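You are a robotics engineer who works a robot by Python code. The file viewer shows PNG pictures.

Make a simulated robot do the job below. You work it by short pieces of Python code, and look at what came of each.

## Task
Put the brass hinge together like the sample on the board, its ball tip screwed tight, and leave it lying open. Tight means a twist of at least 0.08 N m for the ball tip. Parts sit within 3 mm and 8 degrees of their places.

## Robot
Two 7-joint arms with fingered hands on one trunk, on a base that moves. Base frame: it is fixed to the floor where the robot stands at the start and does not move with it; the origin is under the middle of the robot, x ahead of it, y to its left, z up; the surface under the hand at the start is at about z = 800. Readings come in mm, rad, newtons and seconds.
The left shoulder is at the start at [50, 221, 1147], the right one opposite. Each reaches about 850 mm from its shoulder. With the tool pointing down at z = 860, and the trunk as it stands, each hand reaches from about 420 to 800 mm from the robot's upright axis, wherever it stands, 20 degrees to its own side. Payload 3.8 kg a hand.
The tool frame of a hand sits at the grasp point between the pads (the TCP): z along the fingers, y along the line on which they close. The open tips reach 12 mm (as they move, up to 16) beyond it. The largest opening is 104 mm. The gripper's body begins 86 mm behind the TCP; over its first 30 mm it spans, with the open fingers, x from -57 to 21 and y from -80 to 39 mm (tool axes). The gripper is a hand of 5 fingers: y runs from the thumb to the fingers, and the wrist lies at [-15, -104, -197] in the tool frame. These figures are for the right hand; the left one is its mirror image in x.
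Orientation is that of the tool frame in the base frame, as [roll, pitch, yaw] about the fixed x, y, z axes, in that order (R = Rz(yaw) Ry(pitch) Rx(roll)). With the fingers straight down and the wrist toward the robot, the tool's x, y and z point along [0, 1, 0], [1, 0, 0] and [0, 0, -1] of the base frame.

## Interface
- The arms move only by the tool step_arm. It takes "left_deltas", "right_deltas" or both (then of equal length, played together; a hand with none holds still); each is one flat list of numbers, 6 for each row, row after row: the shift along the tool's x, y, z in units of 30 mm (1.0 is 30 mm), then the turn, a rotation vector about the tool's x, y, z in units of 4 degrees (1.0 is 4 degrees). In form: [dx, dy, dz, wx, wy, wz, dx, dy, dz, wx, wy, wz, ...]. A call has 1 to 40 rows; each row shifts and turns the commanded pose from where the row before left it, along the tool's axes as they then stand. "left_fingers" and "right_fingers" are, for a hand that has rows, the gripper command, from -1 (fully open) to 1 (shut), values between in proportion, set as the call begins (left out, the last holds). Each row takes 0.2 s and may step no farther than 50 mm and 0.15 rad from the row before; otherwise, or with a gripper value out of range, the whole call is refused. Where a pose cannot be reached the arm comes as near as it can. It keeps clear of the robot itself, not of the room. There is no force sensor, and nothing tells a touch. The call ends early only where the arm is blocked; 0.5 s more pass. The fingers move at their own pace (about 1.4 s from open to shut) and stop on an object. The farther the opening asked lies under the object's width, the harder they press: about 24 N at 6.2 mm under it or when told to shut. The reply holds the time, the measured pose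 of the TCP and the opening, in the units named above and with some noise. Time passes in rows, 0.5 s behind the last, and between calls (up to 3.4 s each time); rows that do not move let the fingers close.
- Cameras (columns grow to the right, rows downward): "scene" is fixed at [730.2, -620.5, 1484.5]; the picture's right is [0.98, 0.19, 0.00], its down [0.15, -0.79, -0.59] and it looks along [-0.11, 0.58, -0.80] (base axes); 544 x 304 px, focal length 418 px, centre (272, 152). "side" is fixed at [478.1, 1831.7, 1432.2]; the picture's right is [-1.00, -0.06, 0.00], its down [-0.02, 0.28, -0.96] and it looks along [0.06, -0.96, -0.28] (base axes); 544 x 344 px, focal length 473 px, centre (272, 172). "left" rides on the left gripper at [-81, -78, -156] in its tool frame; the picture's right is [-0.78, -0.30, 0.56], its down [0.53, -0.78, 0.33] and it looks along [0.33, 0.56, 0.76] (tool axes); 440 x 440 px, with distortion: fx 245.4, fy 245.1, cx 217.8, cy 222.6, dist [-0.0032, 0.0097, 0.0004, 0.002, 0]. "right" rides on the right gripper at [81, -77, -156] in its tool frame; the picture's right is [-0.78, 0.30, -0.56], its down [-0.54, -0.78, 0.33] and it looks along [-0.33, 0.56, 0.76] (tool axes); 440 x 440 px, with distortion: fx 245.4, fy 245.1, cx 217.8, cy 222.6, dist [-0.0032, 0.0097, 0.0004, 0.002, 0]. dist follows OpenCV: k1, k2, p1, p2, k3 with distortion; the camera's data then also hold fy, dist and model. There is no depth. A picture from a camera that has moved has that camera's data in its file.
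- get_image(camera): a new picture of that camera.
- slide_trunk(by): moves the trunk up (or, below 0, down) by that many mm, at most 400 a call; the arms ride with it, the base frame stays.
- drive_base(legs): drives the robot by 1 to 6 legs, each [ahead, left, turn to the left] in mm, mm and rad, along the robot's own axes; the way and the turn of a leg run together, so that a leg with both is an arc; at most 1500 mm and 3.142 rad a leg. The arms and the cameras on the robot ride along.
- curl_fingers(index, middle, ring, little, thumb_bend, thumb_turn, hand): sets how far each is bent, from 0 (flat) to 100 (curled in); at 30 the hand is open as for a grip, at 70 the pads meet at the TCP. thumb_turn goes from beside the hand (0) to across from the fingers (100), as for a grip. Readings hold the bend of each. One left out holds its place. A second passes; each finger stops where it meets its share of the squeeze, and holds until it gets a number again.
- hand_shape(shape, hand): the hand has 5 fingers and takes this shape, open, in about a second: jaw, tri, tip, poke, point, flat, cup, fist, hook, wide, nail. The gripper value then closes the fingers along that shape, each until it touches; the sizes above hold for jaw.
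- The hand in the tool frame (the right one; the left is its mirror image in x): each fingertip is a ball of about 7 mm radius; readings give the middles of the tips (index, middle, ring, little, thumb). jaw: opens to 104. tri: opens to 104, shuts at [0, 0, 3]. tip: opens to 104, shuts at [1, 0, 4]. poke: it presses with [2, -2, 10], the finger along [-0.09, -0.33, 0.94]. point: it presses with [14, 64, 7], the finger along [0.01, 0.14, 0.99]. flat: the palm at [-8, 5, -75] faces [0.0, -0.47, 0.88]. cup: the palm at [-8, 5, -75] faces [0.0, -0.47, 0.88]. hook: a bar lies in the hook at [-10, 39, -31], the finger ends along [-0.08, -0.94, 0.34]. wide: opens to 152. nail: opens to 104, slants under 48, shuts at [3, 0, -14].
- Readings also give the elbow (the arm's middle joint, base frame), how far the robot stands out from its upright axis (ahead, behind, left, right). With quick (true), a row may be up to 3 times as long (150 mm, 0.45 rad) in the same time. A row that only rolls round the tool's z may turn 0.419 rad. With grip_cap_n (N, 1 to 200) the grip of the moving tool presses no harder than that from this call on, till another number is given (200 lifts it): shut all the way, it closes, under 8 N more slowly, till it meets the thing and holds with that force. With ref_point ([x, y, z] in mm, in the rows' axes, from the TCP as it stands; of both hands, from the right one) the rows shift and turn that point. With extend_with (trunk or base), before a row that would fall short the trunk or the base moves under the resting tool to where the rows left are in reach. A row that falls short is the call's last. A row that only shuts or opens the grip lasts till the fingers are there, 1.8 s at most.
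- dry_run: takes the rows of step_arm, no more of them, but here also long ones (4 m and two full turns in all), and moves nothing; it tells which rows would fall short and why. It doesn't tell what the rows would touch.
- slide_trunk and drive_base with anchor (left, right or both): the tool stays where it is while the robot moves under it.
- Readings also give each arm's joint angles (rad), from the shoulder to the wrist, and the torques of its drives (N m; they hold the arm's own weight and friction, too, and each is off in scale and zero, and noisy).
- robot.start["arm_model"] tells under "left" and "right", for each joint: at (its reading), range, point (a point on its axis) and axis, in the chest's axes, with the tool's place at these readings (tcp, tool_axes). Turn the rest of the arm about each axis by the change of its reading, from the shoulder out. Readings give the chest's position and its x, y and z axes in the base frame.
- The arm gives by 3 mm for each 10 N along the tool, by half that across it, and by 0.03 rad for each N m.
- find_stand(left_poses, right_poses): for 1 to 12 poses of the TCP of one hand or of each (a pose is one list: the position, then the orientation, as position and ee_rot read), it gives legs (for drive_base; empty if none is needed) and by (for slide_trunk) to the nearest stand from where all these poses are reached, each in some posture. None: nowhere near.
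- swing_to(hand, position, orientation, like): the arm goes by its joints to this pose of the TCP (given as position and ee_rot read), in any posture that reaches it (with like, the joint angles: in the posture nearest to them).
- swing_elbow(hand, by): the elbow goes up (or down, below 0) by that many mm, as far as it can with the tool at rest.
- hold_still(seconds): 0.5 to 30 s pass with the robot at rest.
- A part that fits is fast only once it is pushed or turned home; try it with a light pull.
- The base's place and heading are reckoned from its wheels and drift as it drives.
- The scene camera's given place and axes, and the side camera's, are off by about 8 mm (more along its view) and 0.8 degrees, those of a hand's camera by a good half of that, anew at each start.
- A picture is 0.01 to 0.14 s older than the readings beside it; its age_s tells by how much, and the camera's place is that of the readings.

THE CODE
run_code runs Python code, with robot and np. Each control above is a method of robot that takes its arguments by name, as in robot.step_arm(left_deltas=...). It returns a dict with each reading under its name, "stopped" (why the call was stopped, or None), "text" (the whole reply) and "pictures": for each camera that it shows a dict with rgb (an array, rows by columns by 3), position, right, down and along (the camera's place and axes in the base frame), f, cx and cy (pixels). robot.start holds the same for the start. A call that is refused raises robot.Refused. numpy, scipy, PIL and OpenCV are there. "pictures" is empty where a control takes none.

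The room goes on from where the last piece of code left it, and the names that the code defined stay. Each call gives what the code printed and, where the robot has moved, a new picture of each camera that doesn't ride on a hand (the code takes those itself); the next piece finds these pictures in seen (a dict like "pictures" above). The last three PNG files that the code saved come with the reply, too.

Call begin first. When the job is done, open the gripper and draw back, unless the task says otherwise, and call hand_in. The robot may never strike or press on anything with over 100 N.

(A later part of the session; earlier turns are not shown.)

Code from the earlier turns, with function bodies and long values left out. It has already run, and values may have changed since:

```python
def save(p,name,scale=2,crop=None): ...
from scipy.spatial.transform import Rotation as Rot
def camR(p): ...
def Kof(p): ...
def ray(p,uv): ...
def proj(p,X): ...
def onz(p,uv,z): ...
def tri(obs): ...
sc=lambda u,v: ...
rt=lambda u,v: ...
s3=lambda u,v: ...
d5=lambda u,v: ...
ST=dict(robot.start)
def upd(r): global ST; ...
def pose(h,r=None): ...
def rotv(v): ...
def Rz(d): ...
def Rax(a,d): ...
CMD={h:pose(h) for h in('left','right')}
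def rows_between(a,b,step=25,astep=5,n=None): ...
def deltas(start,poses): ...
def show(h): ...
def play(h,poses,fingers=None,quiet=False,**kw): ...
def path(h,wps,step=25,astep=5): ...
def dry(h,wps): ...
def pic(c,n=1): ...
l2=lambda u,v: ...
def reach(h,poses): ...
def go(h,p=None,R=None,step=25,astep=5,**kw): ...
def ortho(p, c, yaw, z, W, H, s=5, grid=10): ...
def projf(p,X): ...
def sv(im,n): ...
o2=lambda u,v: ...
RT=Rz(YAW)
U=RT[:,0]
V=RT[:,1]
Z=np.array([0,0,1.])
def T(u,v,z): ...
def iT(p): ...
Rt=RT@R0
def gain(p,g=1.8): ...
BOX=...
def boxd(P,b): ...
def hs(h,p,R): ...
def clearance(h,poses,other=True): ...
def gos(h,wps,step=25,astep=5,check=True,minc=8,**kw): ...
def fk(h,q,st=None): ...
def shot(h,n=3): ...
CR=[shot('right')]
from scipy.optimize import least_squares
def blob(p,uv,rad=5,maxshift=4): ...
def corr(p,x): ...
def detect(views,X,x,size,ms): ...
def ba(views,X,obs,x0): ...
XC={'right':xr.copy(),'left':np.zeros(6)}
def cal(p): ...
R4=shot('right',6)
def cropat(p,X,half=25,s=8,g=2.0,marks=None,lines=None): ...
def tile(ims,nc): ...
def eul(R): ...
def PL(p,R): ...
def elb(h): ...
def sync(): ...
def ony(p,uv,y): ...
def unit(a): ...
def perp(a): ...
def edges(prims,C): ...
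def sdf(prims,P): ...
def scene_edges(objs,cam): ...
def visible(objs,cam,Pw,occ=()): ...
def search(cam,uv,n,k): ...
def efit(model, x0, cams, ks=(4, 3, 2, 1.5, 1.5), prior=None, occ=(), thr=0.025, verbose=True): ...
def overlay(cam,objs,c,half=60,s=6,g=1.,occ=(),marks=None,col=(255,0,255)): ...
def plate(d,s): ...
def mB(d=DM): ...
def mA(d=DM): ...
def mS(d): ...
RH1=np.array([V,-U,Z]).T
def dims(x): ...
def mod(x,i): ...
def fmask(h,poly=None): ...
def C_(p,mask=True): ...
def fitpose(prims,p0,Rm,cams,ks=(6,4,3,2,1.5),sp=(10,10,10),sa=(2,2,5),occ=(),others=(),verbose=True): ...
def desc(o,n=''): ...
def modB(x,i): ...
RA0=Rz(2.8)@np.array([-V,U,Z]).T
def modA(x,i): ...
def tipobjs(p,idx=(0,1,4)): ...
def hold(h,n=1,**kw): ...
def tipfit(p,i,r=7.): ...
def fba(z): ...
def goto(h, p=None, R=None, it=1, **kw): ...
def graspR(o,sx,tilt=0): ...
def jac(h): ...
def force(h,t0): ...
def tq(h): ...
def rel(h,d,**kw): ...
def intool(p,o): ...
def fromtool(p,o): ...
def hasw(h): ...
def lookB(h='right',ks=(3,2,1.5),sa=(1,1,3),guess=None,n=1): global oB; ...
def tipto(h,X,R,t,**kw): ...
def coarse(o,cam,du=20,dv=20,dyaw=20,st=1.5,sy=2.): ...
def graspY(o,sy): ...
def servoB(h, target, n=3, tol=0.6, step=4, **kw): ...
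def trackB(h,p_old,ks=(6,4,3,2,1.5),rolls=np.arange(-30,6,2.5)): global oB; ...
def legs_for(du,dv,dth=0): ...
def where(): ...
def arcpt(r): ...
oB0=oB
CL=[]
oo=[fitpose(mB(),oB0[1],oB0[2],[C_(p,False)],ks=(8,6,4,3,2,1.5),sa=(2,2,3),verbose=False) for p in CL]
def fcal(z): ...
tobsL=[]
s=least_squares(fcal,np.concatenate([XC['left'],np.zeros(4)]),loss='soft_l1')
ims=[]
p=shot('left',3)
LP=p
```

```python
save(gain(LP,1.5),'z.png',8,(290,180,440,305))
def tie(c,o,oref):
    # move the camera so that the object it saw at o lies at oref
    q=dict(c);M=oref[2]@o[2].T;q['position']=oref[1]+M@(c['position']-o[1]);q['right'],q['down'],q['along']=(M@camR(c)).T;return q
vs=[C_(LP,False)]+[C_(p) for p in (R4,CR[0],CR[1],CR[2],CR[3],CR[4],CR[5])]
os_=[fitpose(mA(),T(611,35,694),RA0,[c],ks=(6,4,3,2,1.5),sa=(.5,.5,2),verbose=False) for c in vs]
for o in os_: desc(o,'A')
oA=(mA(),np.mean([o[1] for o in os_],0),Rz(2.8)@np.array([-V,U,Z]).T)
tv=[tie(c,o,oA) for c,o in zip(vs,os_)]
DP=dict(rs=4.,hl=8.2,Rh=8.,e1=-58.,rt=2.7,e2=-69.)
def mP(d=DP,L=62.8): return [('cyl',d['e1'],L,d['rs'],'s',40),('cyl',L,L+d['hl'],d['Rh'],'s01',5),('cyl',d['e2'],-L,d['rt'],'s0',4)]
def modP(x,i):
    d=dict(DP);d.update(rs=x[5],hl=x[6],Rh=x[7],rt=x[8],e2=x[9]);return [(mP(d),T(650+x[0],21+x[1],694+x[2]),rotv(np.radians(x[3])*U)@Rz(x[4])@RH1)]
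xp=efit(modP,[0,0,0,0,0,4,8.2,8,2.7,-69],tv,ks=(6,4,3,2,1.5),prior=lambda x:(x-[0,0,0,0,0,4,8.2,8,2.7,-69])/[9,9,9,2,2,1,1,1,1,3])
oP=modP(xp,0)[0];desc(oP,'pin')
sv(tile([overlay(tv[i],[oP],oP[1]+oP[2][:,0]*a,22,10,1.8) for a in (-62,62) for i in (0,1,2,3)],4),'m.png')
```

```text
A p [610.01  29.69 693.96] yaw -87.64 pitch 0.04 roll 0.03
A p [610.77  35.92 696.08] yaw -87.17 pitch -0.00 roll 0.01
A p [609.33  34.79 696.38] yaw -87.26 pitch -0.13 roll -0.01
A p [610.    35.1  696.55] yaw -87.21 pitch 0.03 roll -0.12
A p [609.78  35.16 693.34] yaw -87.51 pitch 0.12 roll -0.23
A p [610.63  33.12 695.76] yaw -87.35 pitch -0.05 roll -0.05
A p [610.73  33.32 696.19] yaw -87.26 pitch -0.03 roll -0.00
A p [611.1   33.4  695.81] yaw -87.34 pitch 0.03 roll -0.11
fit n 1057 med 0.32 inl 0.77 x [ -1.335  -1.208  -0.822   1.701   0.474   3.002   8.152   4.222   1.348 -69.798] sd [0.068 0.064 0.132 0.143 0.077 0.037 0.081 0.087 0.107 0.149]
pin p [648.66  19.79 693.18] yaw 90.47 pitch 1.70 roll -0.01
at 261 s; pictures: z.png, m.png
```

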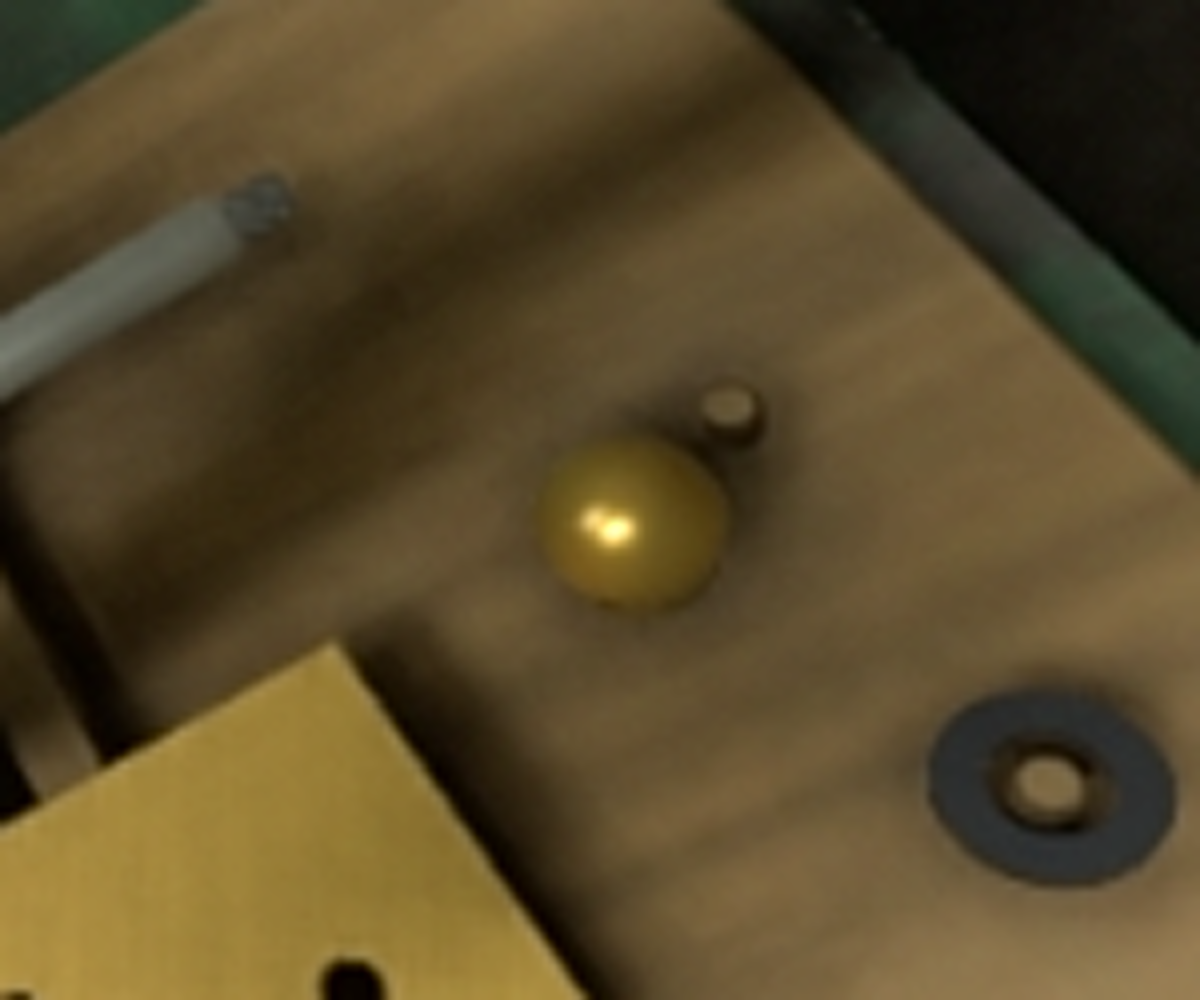

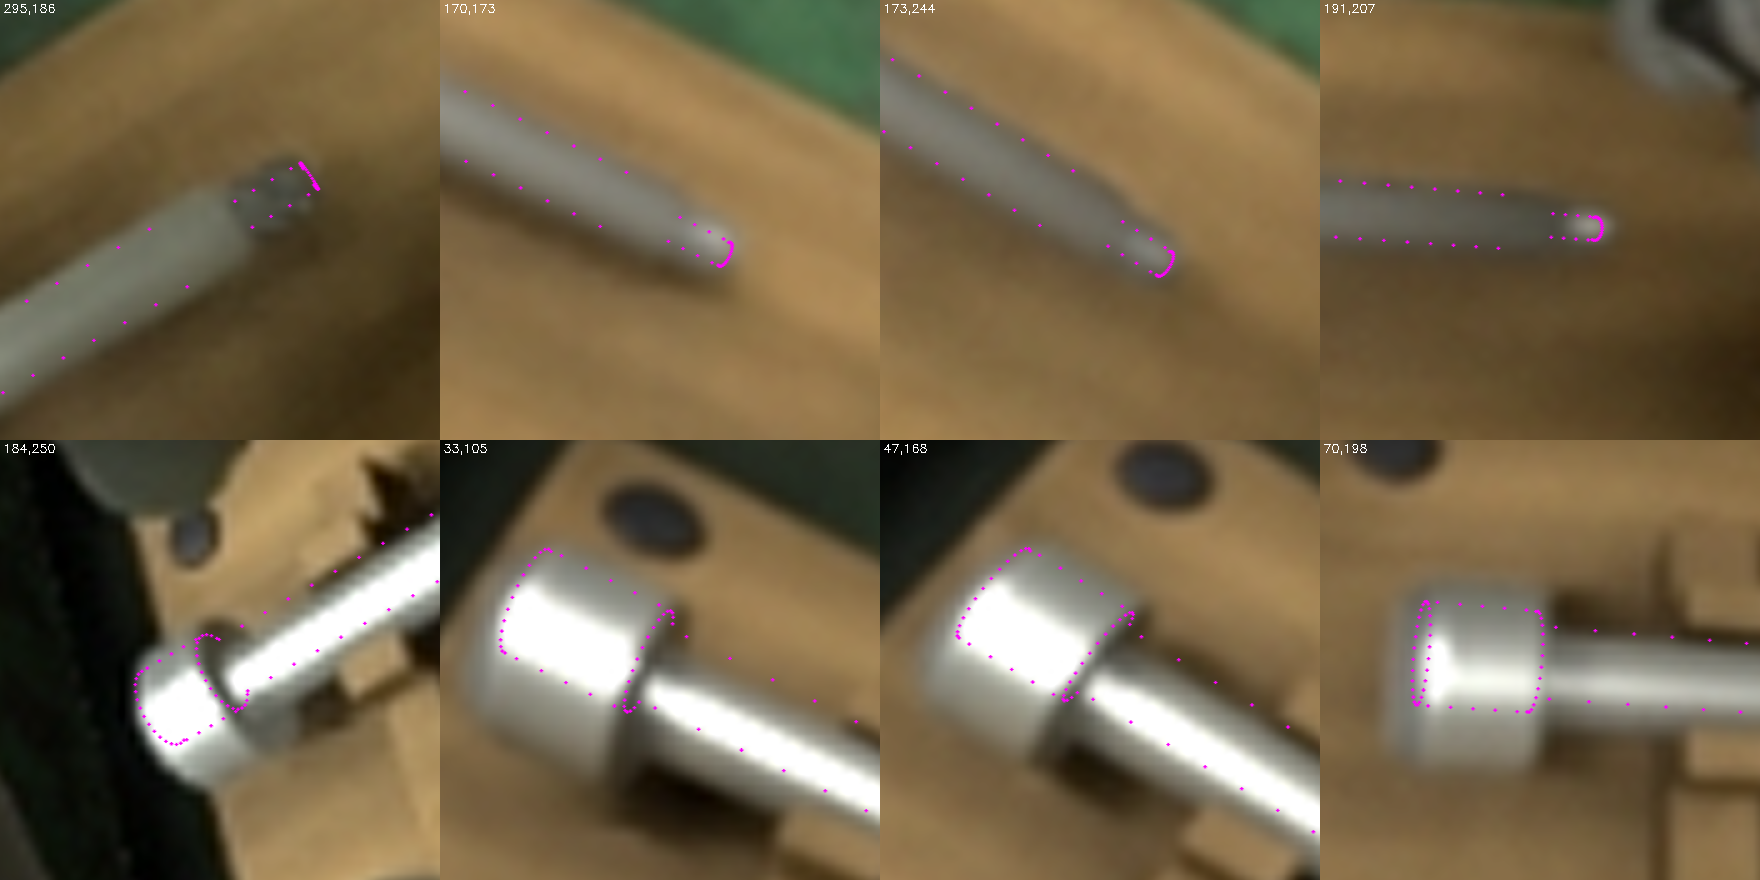

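```python
def chroma(c,k=2.0,lum=0.0):
    q=dict(c);g=c['rgb'].astype(np.float32)+6;q['f32']=(k*g/g.sum(2,keepdims=True)+lum*np.sqrt(g/255)).astype(np.float32);return q
tvc=[chroma(c) for c in tv]
x0=np.array([-1,-1,-1.5,0,0,4,8.2,8,2.7,-69])
xp=efit(modP,x0,tvc,ks=(3,2,1.5),prior=lambda x:(x-x0)/[9,9,9,.3,1,.3,.5,.3,.3,3],thr=.012)
oP=modP(xp,0)[0];desc(oP,'pin')
sv(tile([overlay(tv[i],[oP],oP[1]+oP[2][:,0]*a,22,10,1.8) for a in (-62,62) for i in (0,1,2,3)],4),'m.png')
DW=dict(R=7.95,t=6.,ri=4.4)
def mW(d=DW): return [('cyl',-d['t']/2,d['t']/2,d['R'],'s01',3),('ring',d['t']/2+.2,d['ri']),('ring',-d['t']/2-.2,d['ri'])]
RUP=np.array([Z,U,V]).T
def modW(x,i): return [(mW(dict(R=x[3],t=x[4],ri=x[5]))[:1]+[('ring',x[4]/2+.2,x[5])],T(570+x[0],-72+x[1],679+x[2]),RUP)]
wv=[tv[i] for i in (0,1,4,5,6)]
for c in wv: c.pop('mask',None)
xw=efit(modW,[0,0,0,7.95,6,4.4],wv,ks=(4,3,2,1.5));oW=modW(xw,0)[0]
def mK(br=7.8,bc=10.8,cl=2.8,rc=6.8): return [('sph',-bc,br),('cyl',-cl,0,rc,'s01',2)]
def modK(x,i): return [(mK(*x[3:]),T(603+x[0],-57+x[1],676+x[2]),np.array([-Z,V,U]).T)]
kv=[tv[i] for i in (0,1,3)]
xk=efit(modK,[0,0,0,7.8,10.8,2.8,6.8],kv,ks=(4,3,2,1.5),prior=lambda x:(x-[0,0,0,7.8,10.8,2.8,6.8])/[5,5,1,.3,.3,.3,1]);oK=modK(xk,0)[0]
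sv(tile([overlay(c,[oW],oW[1],22,10,1.8) for c in wv]+[overlay(c,[oK],oK[1]+[0,0,8],22,10,1.8) for c in kv],4),'m2.png')
```

```text
fit n 1129 med 0.27 inl 0.83 x [ -1.609  -1.929  -2.589  -0.161   0.566   4.072   8.848   7.889   2.694 -68.515] sd [0.067 0.077 0.123 0.103 0.064 0.03  0.115 0.068 0.075 0.14 ]
pin p [648.39  19.07 691.41] yaw 90.57 pitch -0.16 roll 0.00
fit n 330 med 0.29 inl 0.77 x [-0.997  0.654  2.479  7.904  4.457  2.209] sd [0.066 0.104 0.275 0.045 0.342 0.061]
fit n 194 med 0.15 inl 0.9 x [-0.343 -0.755  1.056  7.863 10.888  2.787  6.971] sd [0.119 0.111 0.272 0.067 0.141 0.142 0.108]
at 261 s; pictures: m.png, m2.png
```

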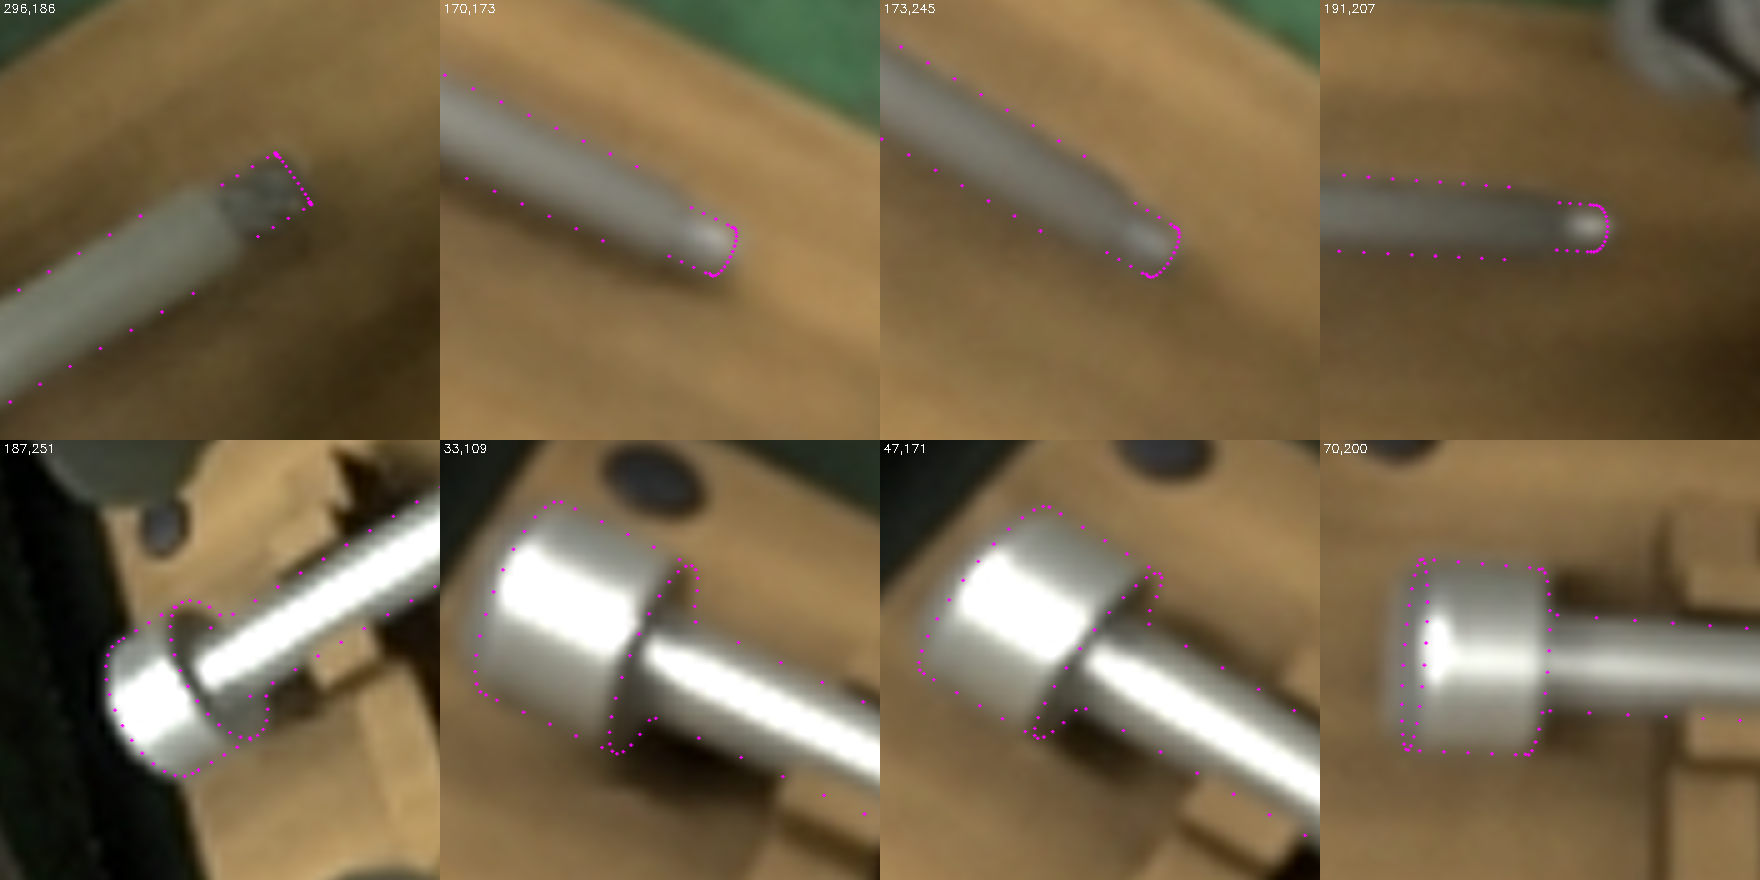

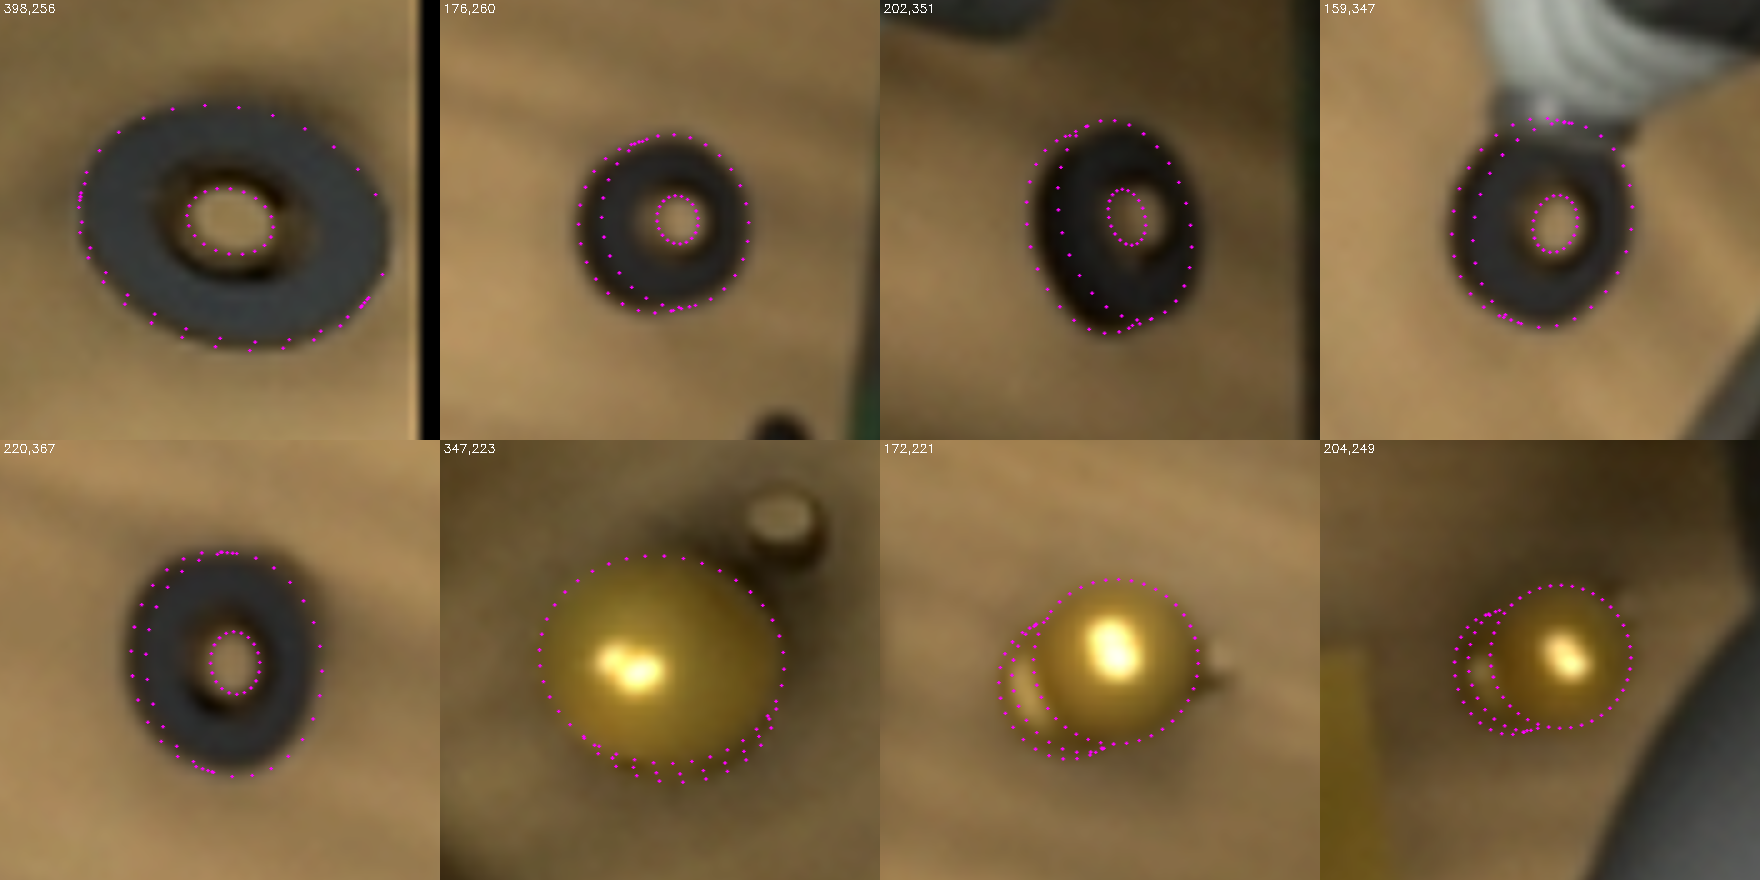

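```python
DP.update(rs=3.98,hl=9.,Rh=7.9,rt=2.7,e2=-68.5)
def relto(o,ref): return (o[0],ref[2].T@(o[1]-ref[1]),ref[2].T@o[2])
def fromref(o,ref): return (o[0],ref[1]+ref[2]@o[1],ref[2]@o[2])
PinA=relto((mP(),oP[1],Rz(0.5)@RH1),oA);WinA=relto((mW(),oW[1]*[1,1,0]+[0,0,680.3],RUP),oA);KinA=relto((mK(7.85,10.85,2.8,6.95),oK[1],oK[2]),oA)
oAc=os_[0]
def lookA(h,n=1,ks=(4,3,2,1.5),sa=(.3,.3,2)):
    global oAc
    p=shot(h,n);oAc=fitpose(mA(),oAc[1],oAc[2],[C_(p,False)],ks=ks,sa=sa,verbose=False);return p
def servo(h,look,target,n=3,tol=.7,step=4):
    # look() gives (picture, object); target is the TCP's place in the object's frame
    for i in range(n):
        p,o=look();e=o[1]+o[2]@np.array(target,float)-p['tp'];print('  tcp in obj',((p['tp']-o[1])@o[2]).round(1))
        if np.abs(e).max()<tol or i==n-1: break
        go(h,CMD[h][0]+e*(1 if np.linalg.norm(e)>4 else .8),None,step=step,check=False,quiet=True)
    return p,o
def lookPin():
    p=lookA('left');return p,fromref(PinA,oAc)
hold('left',1,fingers=0.68,quiet=True)
o=fromref(PinA,oAc);Rg=graspR(o,1,0)
go('left',o[1]+o[2]@[16,0,32],Rg);elb('left');hasw('left')
p,o=servo('left',lookPin,[16,0,20])
sv(overlay(C_(p,False),[o,oAc],p['tp'],100,5,1.6),'o1.png')
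```

```text
left pos [ 633.8 -137.9  721.4] err [-0.018  0.178 -0.481] aerr [-0.058  0.228  0.23 ] w 17.6 q [ 1.428  0.033 -1.058  1.051  0.433 -1.292  0.883] t 263.0
left shoulder [  42.  292. 1008.] elbow [310. 275. 890.] wrist [544.  46. 920.] arm clearance (61.9, 'hub')
left w 17.6 bend [64.0, 64.0, 95.0, 96.0, 64.0, 100.0] tips [[-8.1, 14.8, 4.3], [9.6, 16.7, 4.2], [-0.2, -16.3, 2.7]]
  tcp in obj [17.6  0.5 27.7]
  tcp in obj [15.3 -2.2 21.8]
  tcp in obj [14.7  0.3 20.2]
at 266 s; pictures: scene, side, o1.png
```

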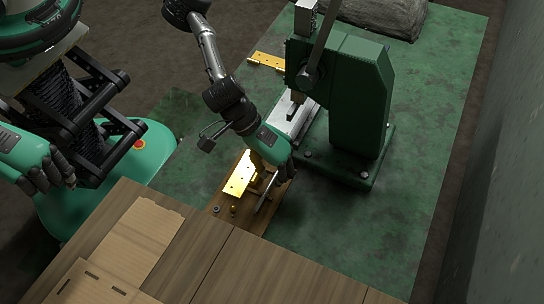

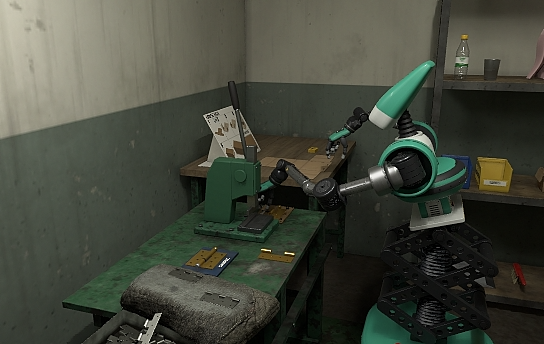

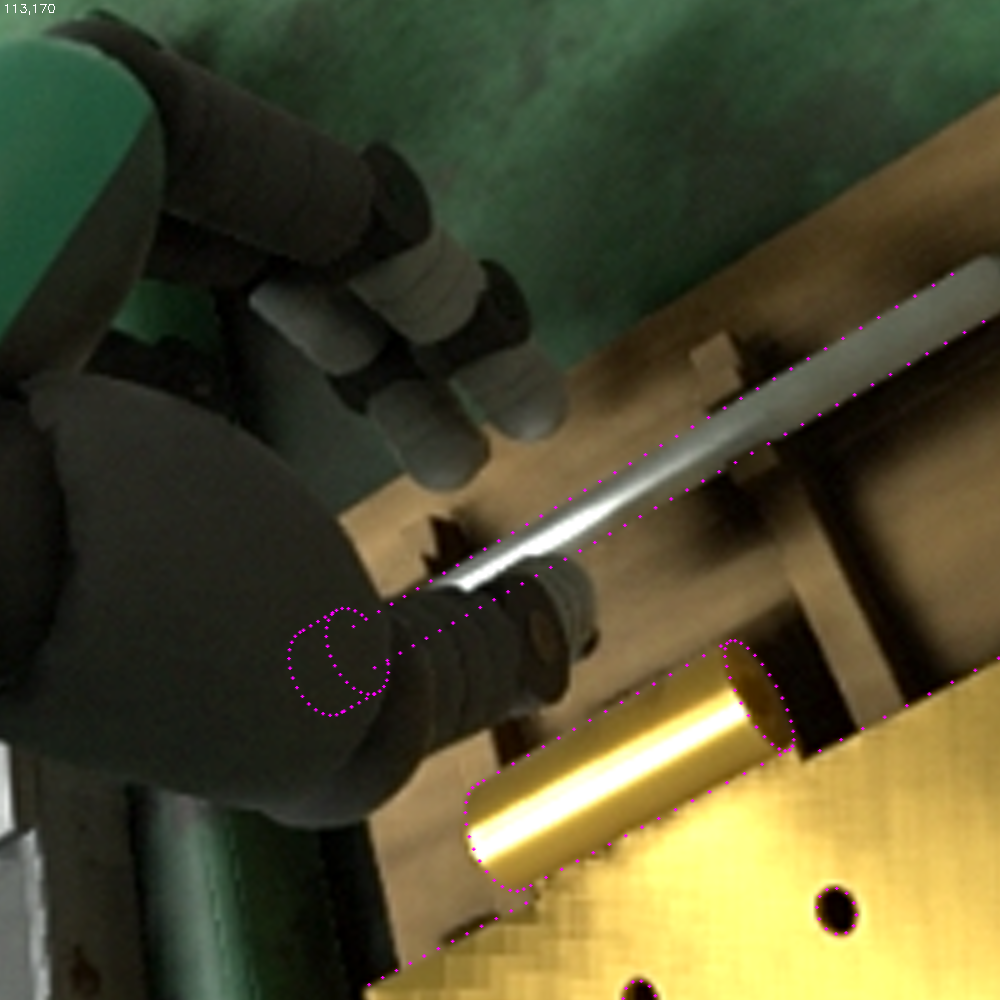

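```python
p,o=servo('left',lookPin,[16,0,3.2],n=4,step=3)
t0=tq('left')
hold('left',1,fingers=1,grip_cap_n=6,quiet=True);hold('left',3,quiet=True);hasw('left')
hold('left',3,fingers=1,grip_cap_n=12,quiet=True);hasw('left')
p,o=lookPin();print('tcp in pin',((p['tp']-o[1])@o[2]).round(1),force('left',t0));gP=intool(p,o)
i1=overlay(C_(p,False),[o],p['tp']-25*V,80,5,1.6)
rel('left',[0,0,25],step=4);hasw('left')
p=shot('left',3);o=fromtool(p,gP)
sv(tile([i1,overlay(C_(p,False),[o],p['tp']-25*V,80,5,1.6)],2),'m.png')
```

```text
tcp in obj [14.5  0.2 20.1]
  tcp in obj [14.5  3.3  3.7]
  tcp in obj [17.  -0.3  4.1]
  tcp in obj [17.   0.4  4.1]
left w 4.0 bend [68.0, 68.0, 100.0, 100.0, 68.0, 100.0] tips [[-9.0, 9.3, 4.3], [8.7, 9.2, 3.4], [-0.1, -9.2, 3.0]]
left w 4.4 bend [68.0, 69.0, 100.0, 100.0, 68.0, 100.0] tips [[-7.9, 9.5, 3.6], [9.5, 9.0, 3.1], [-0.1, -9.2, 3.0]]
tcp in pin [16.9  0.4  4.3] [-0.095  0.177  0.497]
left pos [ 634.9 -137.1  718.9] err [-0.593  0.627 -0.731] aerr [0.064 0.018 0.116] w 4.4 q [ 1.417  0.033 -1.047  1.054  0.419 -1.292  0.88 ] t 275.3
left w 4.4 bend [68.0, 69.0, 100.0, 100.0, 68.0, 100.0] tips [[-7.9, 9.5, 3.6], [9.5, 9.0, 3.1], [-0.1, -9.2, 3.0]]
at 276 s; pictures: scene, side, m.png
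```

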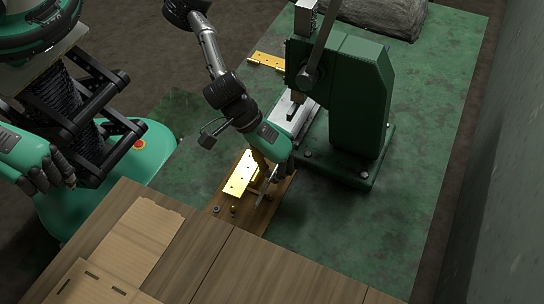

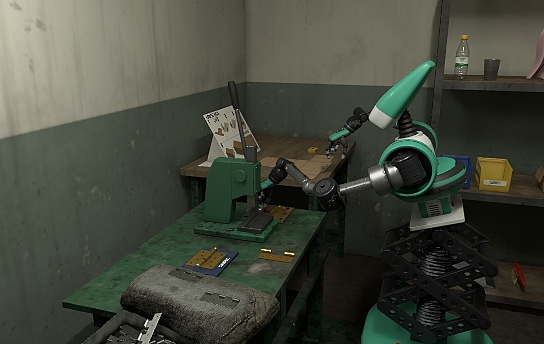

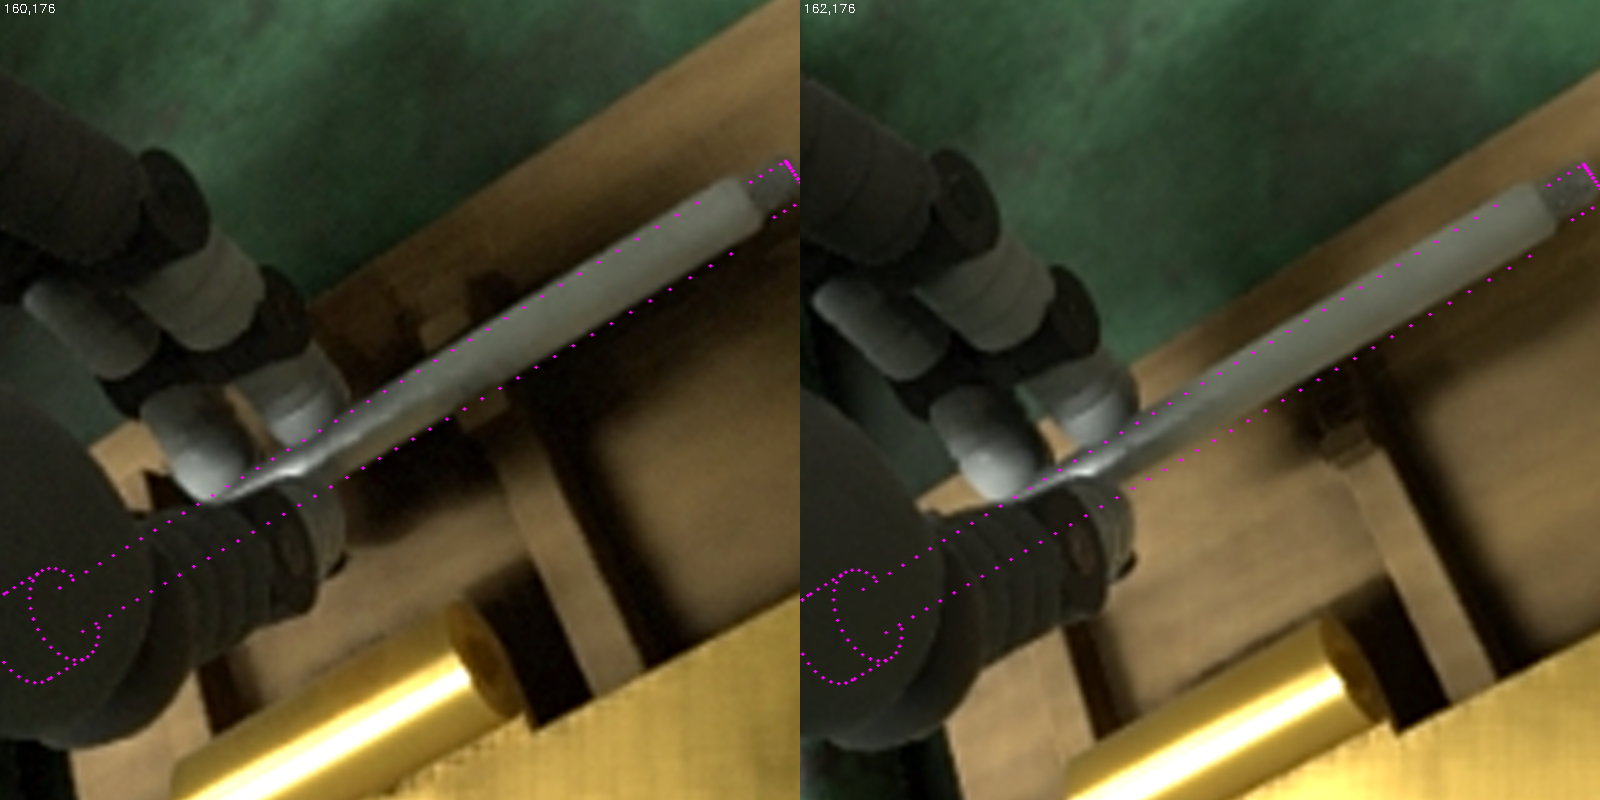

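```python
gos('left',[(T(640,40,750),None),(T(490,80,760),None)],step=15);elb('left')
upd(robot.swing_elbow(hand='left',by=50));sync();elb('left')
upd(robot.drive_base(legs=[legs_for(32,295)]));sync();where();elb('right');elb('left')
RL=Rz(-90)@Rt;RR=Rz(90)@Rt
gos('left',[(T(560,400,740),Rz(-45)@Rt),(T(625,378,720),RL)],step=15,astep=4);elb('left');hasw('left')
p=shot('left',3);save(gain(p,1.5),'l.png',2)
```

```text
left pos [493.2 -48.3 761.1] err [-0.809  1.247  1.1  ] aerr [-0.23   0.026  0.231] w 0.1 q [ 1.22   0.405 -1.038  1.95   0.424 -1.714  1.107] t 279.1
left shoulder [  41.  292. 1008.] elbow [269. 383. 847.] wrist [385.  96. 959.] arm clearance (153.3, 'green')
left shoulder [  42.  292. 1008.] elbow [288. 403. 894.] wrist [385.  95. 960.] arm clearance (168.0, 'phead')
base [-23. 368.] heading rel -0.011494232427569528 L [524. 372. 763.] R [419.  53. 898.]
right shoulder [  75.  142. 1007.] elbow [  54. -151. 1000.] wrist [ 318.   20. 1096.] arm clearance (262.8, 'wood')
left shoulder [  75.  584. 1008.] elbow [322. 695. 893.] wrist [419. 387. 959.] arm clearance (48.1, 'bag')
left pos [701.2 205.9 718. ] err [-0.337  2.542 -2.   ] aerr [-0.059  0.134  0.39 ] w 0.1 q [ 1.524  0.284 -1.136  0.946  1.653 -1.271 -1.065] t 287.7
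left shoulder [  76.  586. 1008.] elbow [350. 641. 916.] wrist [639. 485. 916.] arm clearance (72.2, 'bag')
left w 0.1 bend [70.0, 71.0, 100.0, 100.0, 70.0, 100.0] tips [[-9.0, 3.7, 3.5], [9.6, 3.2, 2.9], [0.1, -2.4, 2.3]]
at 288 s; pictures: scene, side, l.png
```

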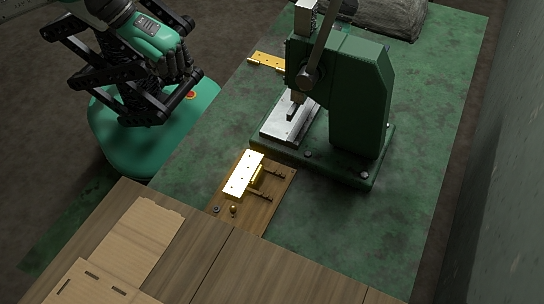

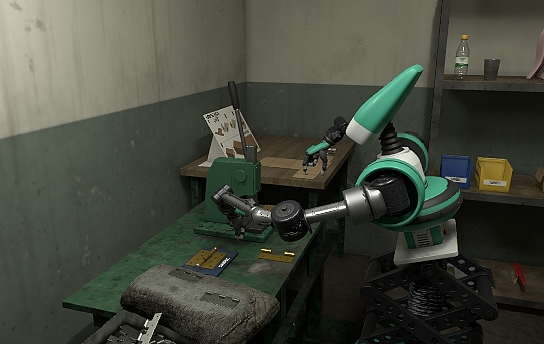

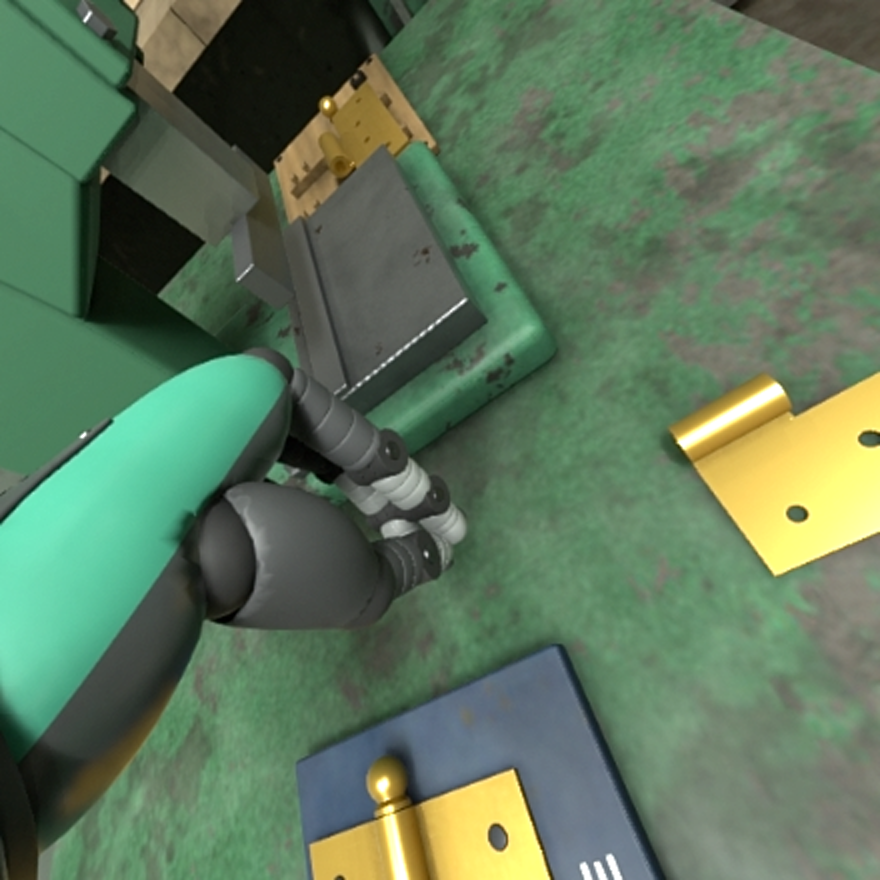

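```python
s2=pic('scene',6);save(gain(s2,1.8),'s2.png',4,(100,40,460,304))
sd=pic('side',6);save(gain(sd,1.8),'s.png',6,(170,170,370,344))
R7=shot('right',3);save(gain(R7,2),'r.png',2)
```

```text
at 295 s; pictures: scene, side, s2.png, s.png, r.png
```

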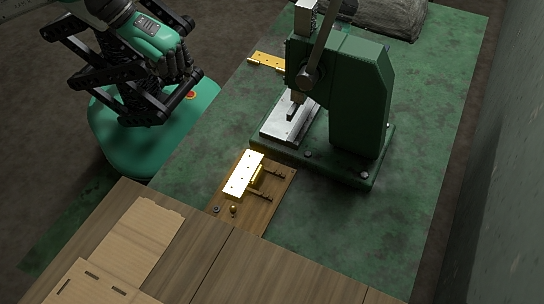

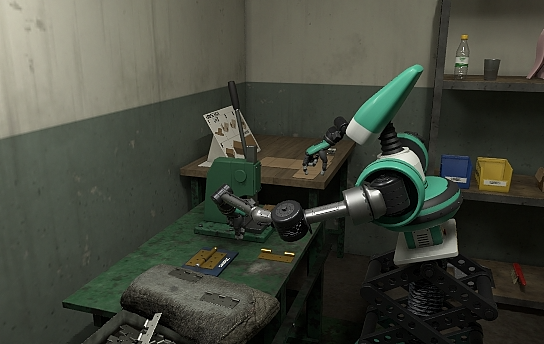

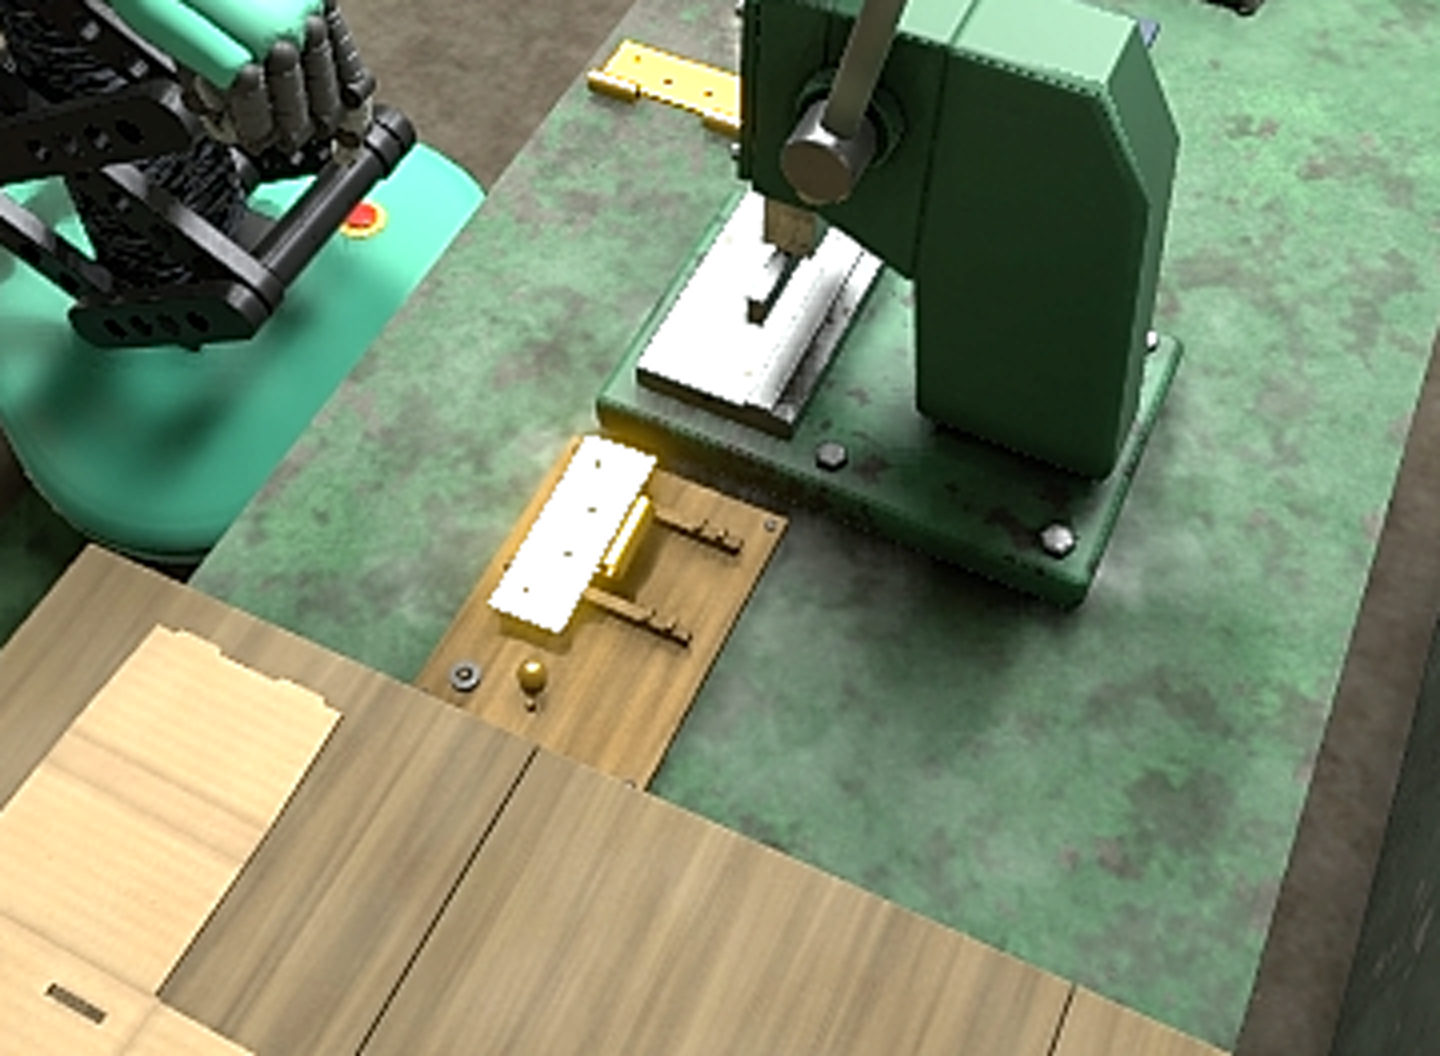

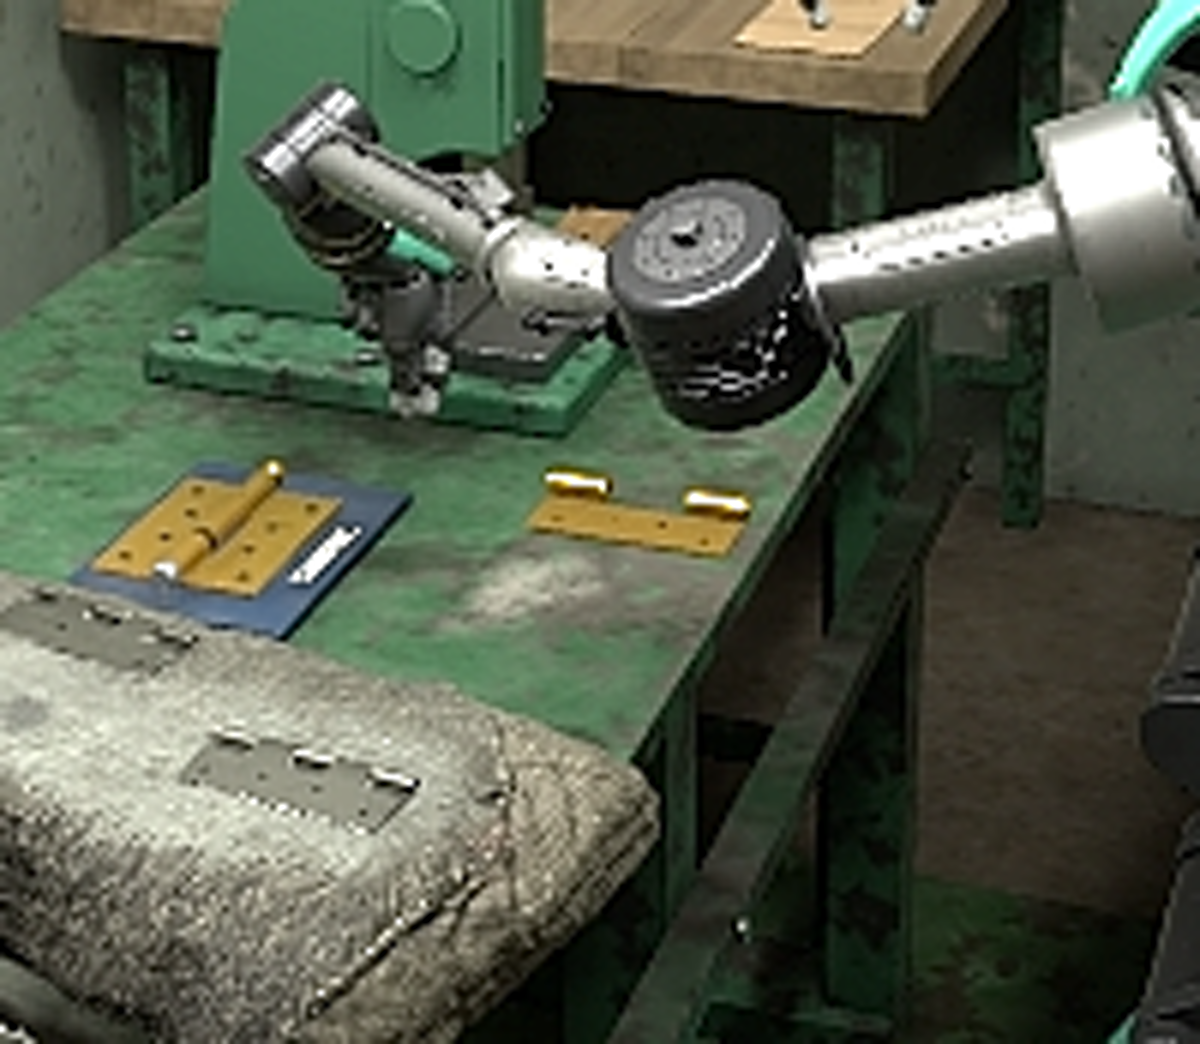

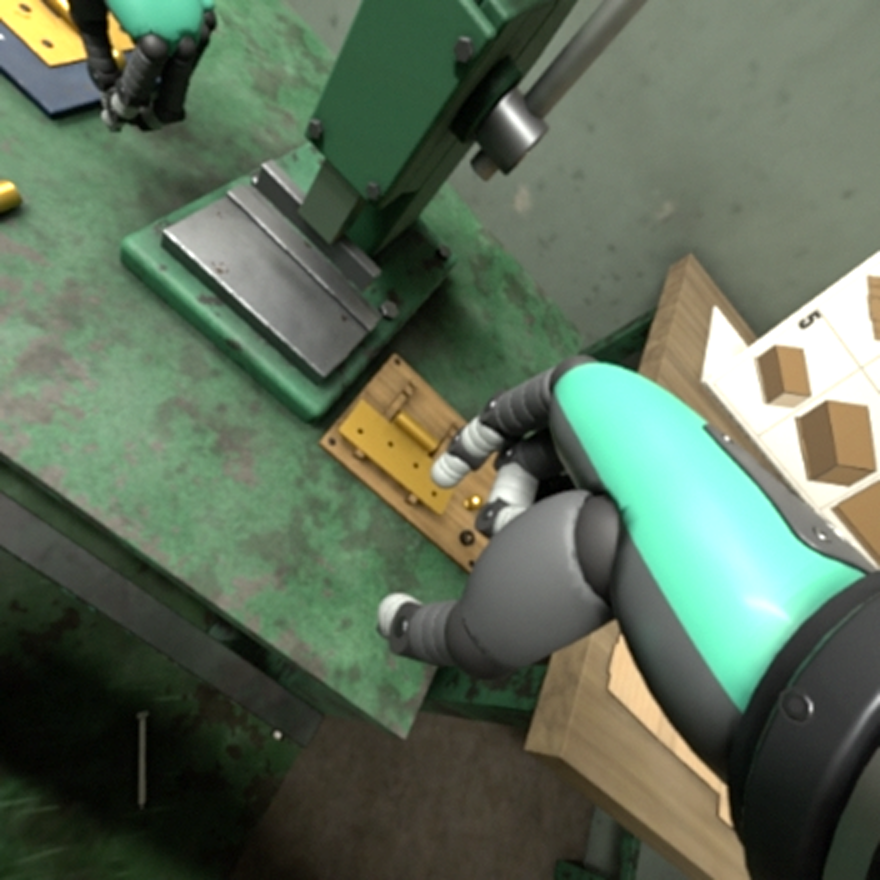

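```python
c=C_(R7,False)
a,b=onz(c,l2(142,714),8),onz(c,l2(142,806),3);print(iT(a),iT(b),np.linalg.norm(a-b))
save(gain(R7,4),'r2.png',8,(30,330,130,430))
h='right';q=np.array(ST[h+'_joint angles'])
for q4 in (0.035,0.1,0.2,0.3,0.4):
    q[3]=q4;p_,R_,pts,ax=fk(h,q);print(q4,np.linalg.norm(pts[5]-pts[1]))
print(ST['chest position'],ST['trunk travel left (down, up)'])
# tool leaned so that the line from wrist to fingertips is upright
for z in (60,40,30,20,10):
    for tl in (27,):
        Rf=Rt@Rax([1,0,0],tl)
        print(z,iT(Rf@[-15,-104,-197]),robot.find_stand(right_poses=[PL(T(150,50,z),Rf)])['text'])
```

```text
[307.619 -25.294   8.   ] [ 210.5  -118.65    3.  ] 134.80531351124574
0.035 620.9952565162629
0.1 622.2364062963774
0.2 622.8667076263758
0.3 621.9454225828299
0.4 619.4748899032389
[131.3, 342.4, 1020.1] [-105.0, 351.0]
60 [ -3.229 -15.    222.743] legs: None
by: None
40 [ -3.229 -15.    222.743] legs: None
by: None
30 [ -3.229 -15.    222.743] legs: None
by: None
20 [ -3.229 -15.    222.743] legs: None
by: None
10 [ -3.229 -15.    222.743] legs: None
by: None
at 297 s; pictures: scene, side, r2.png
```

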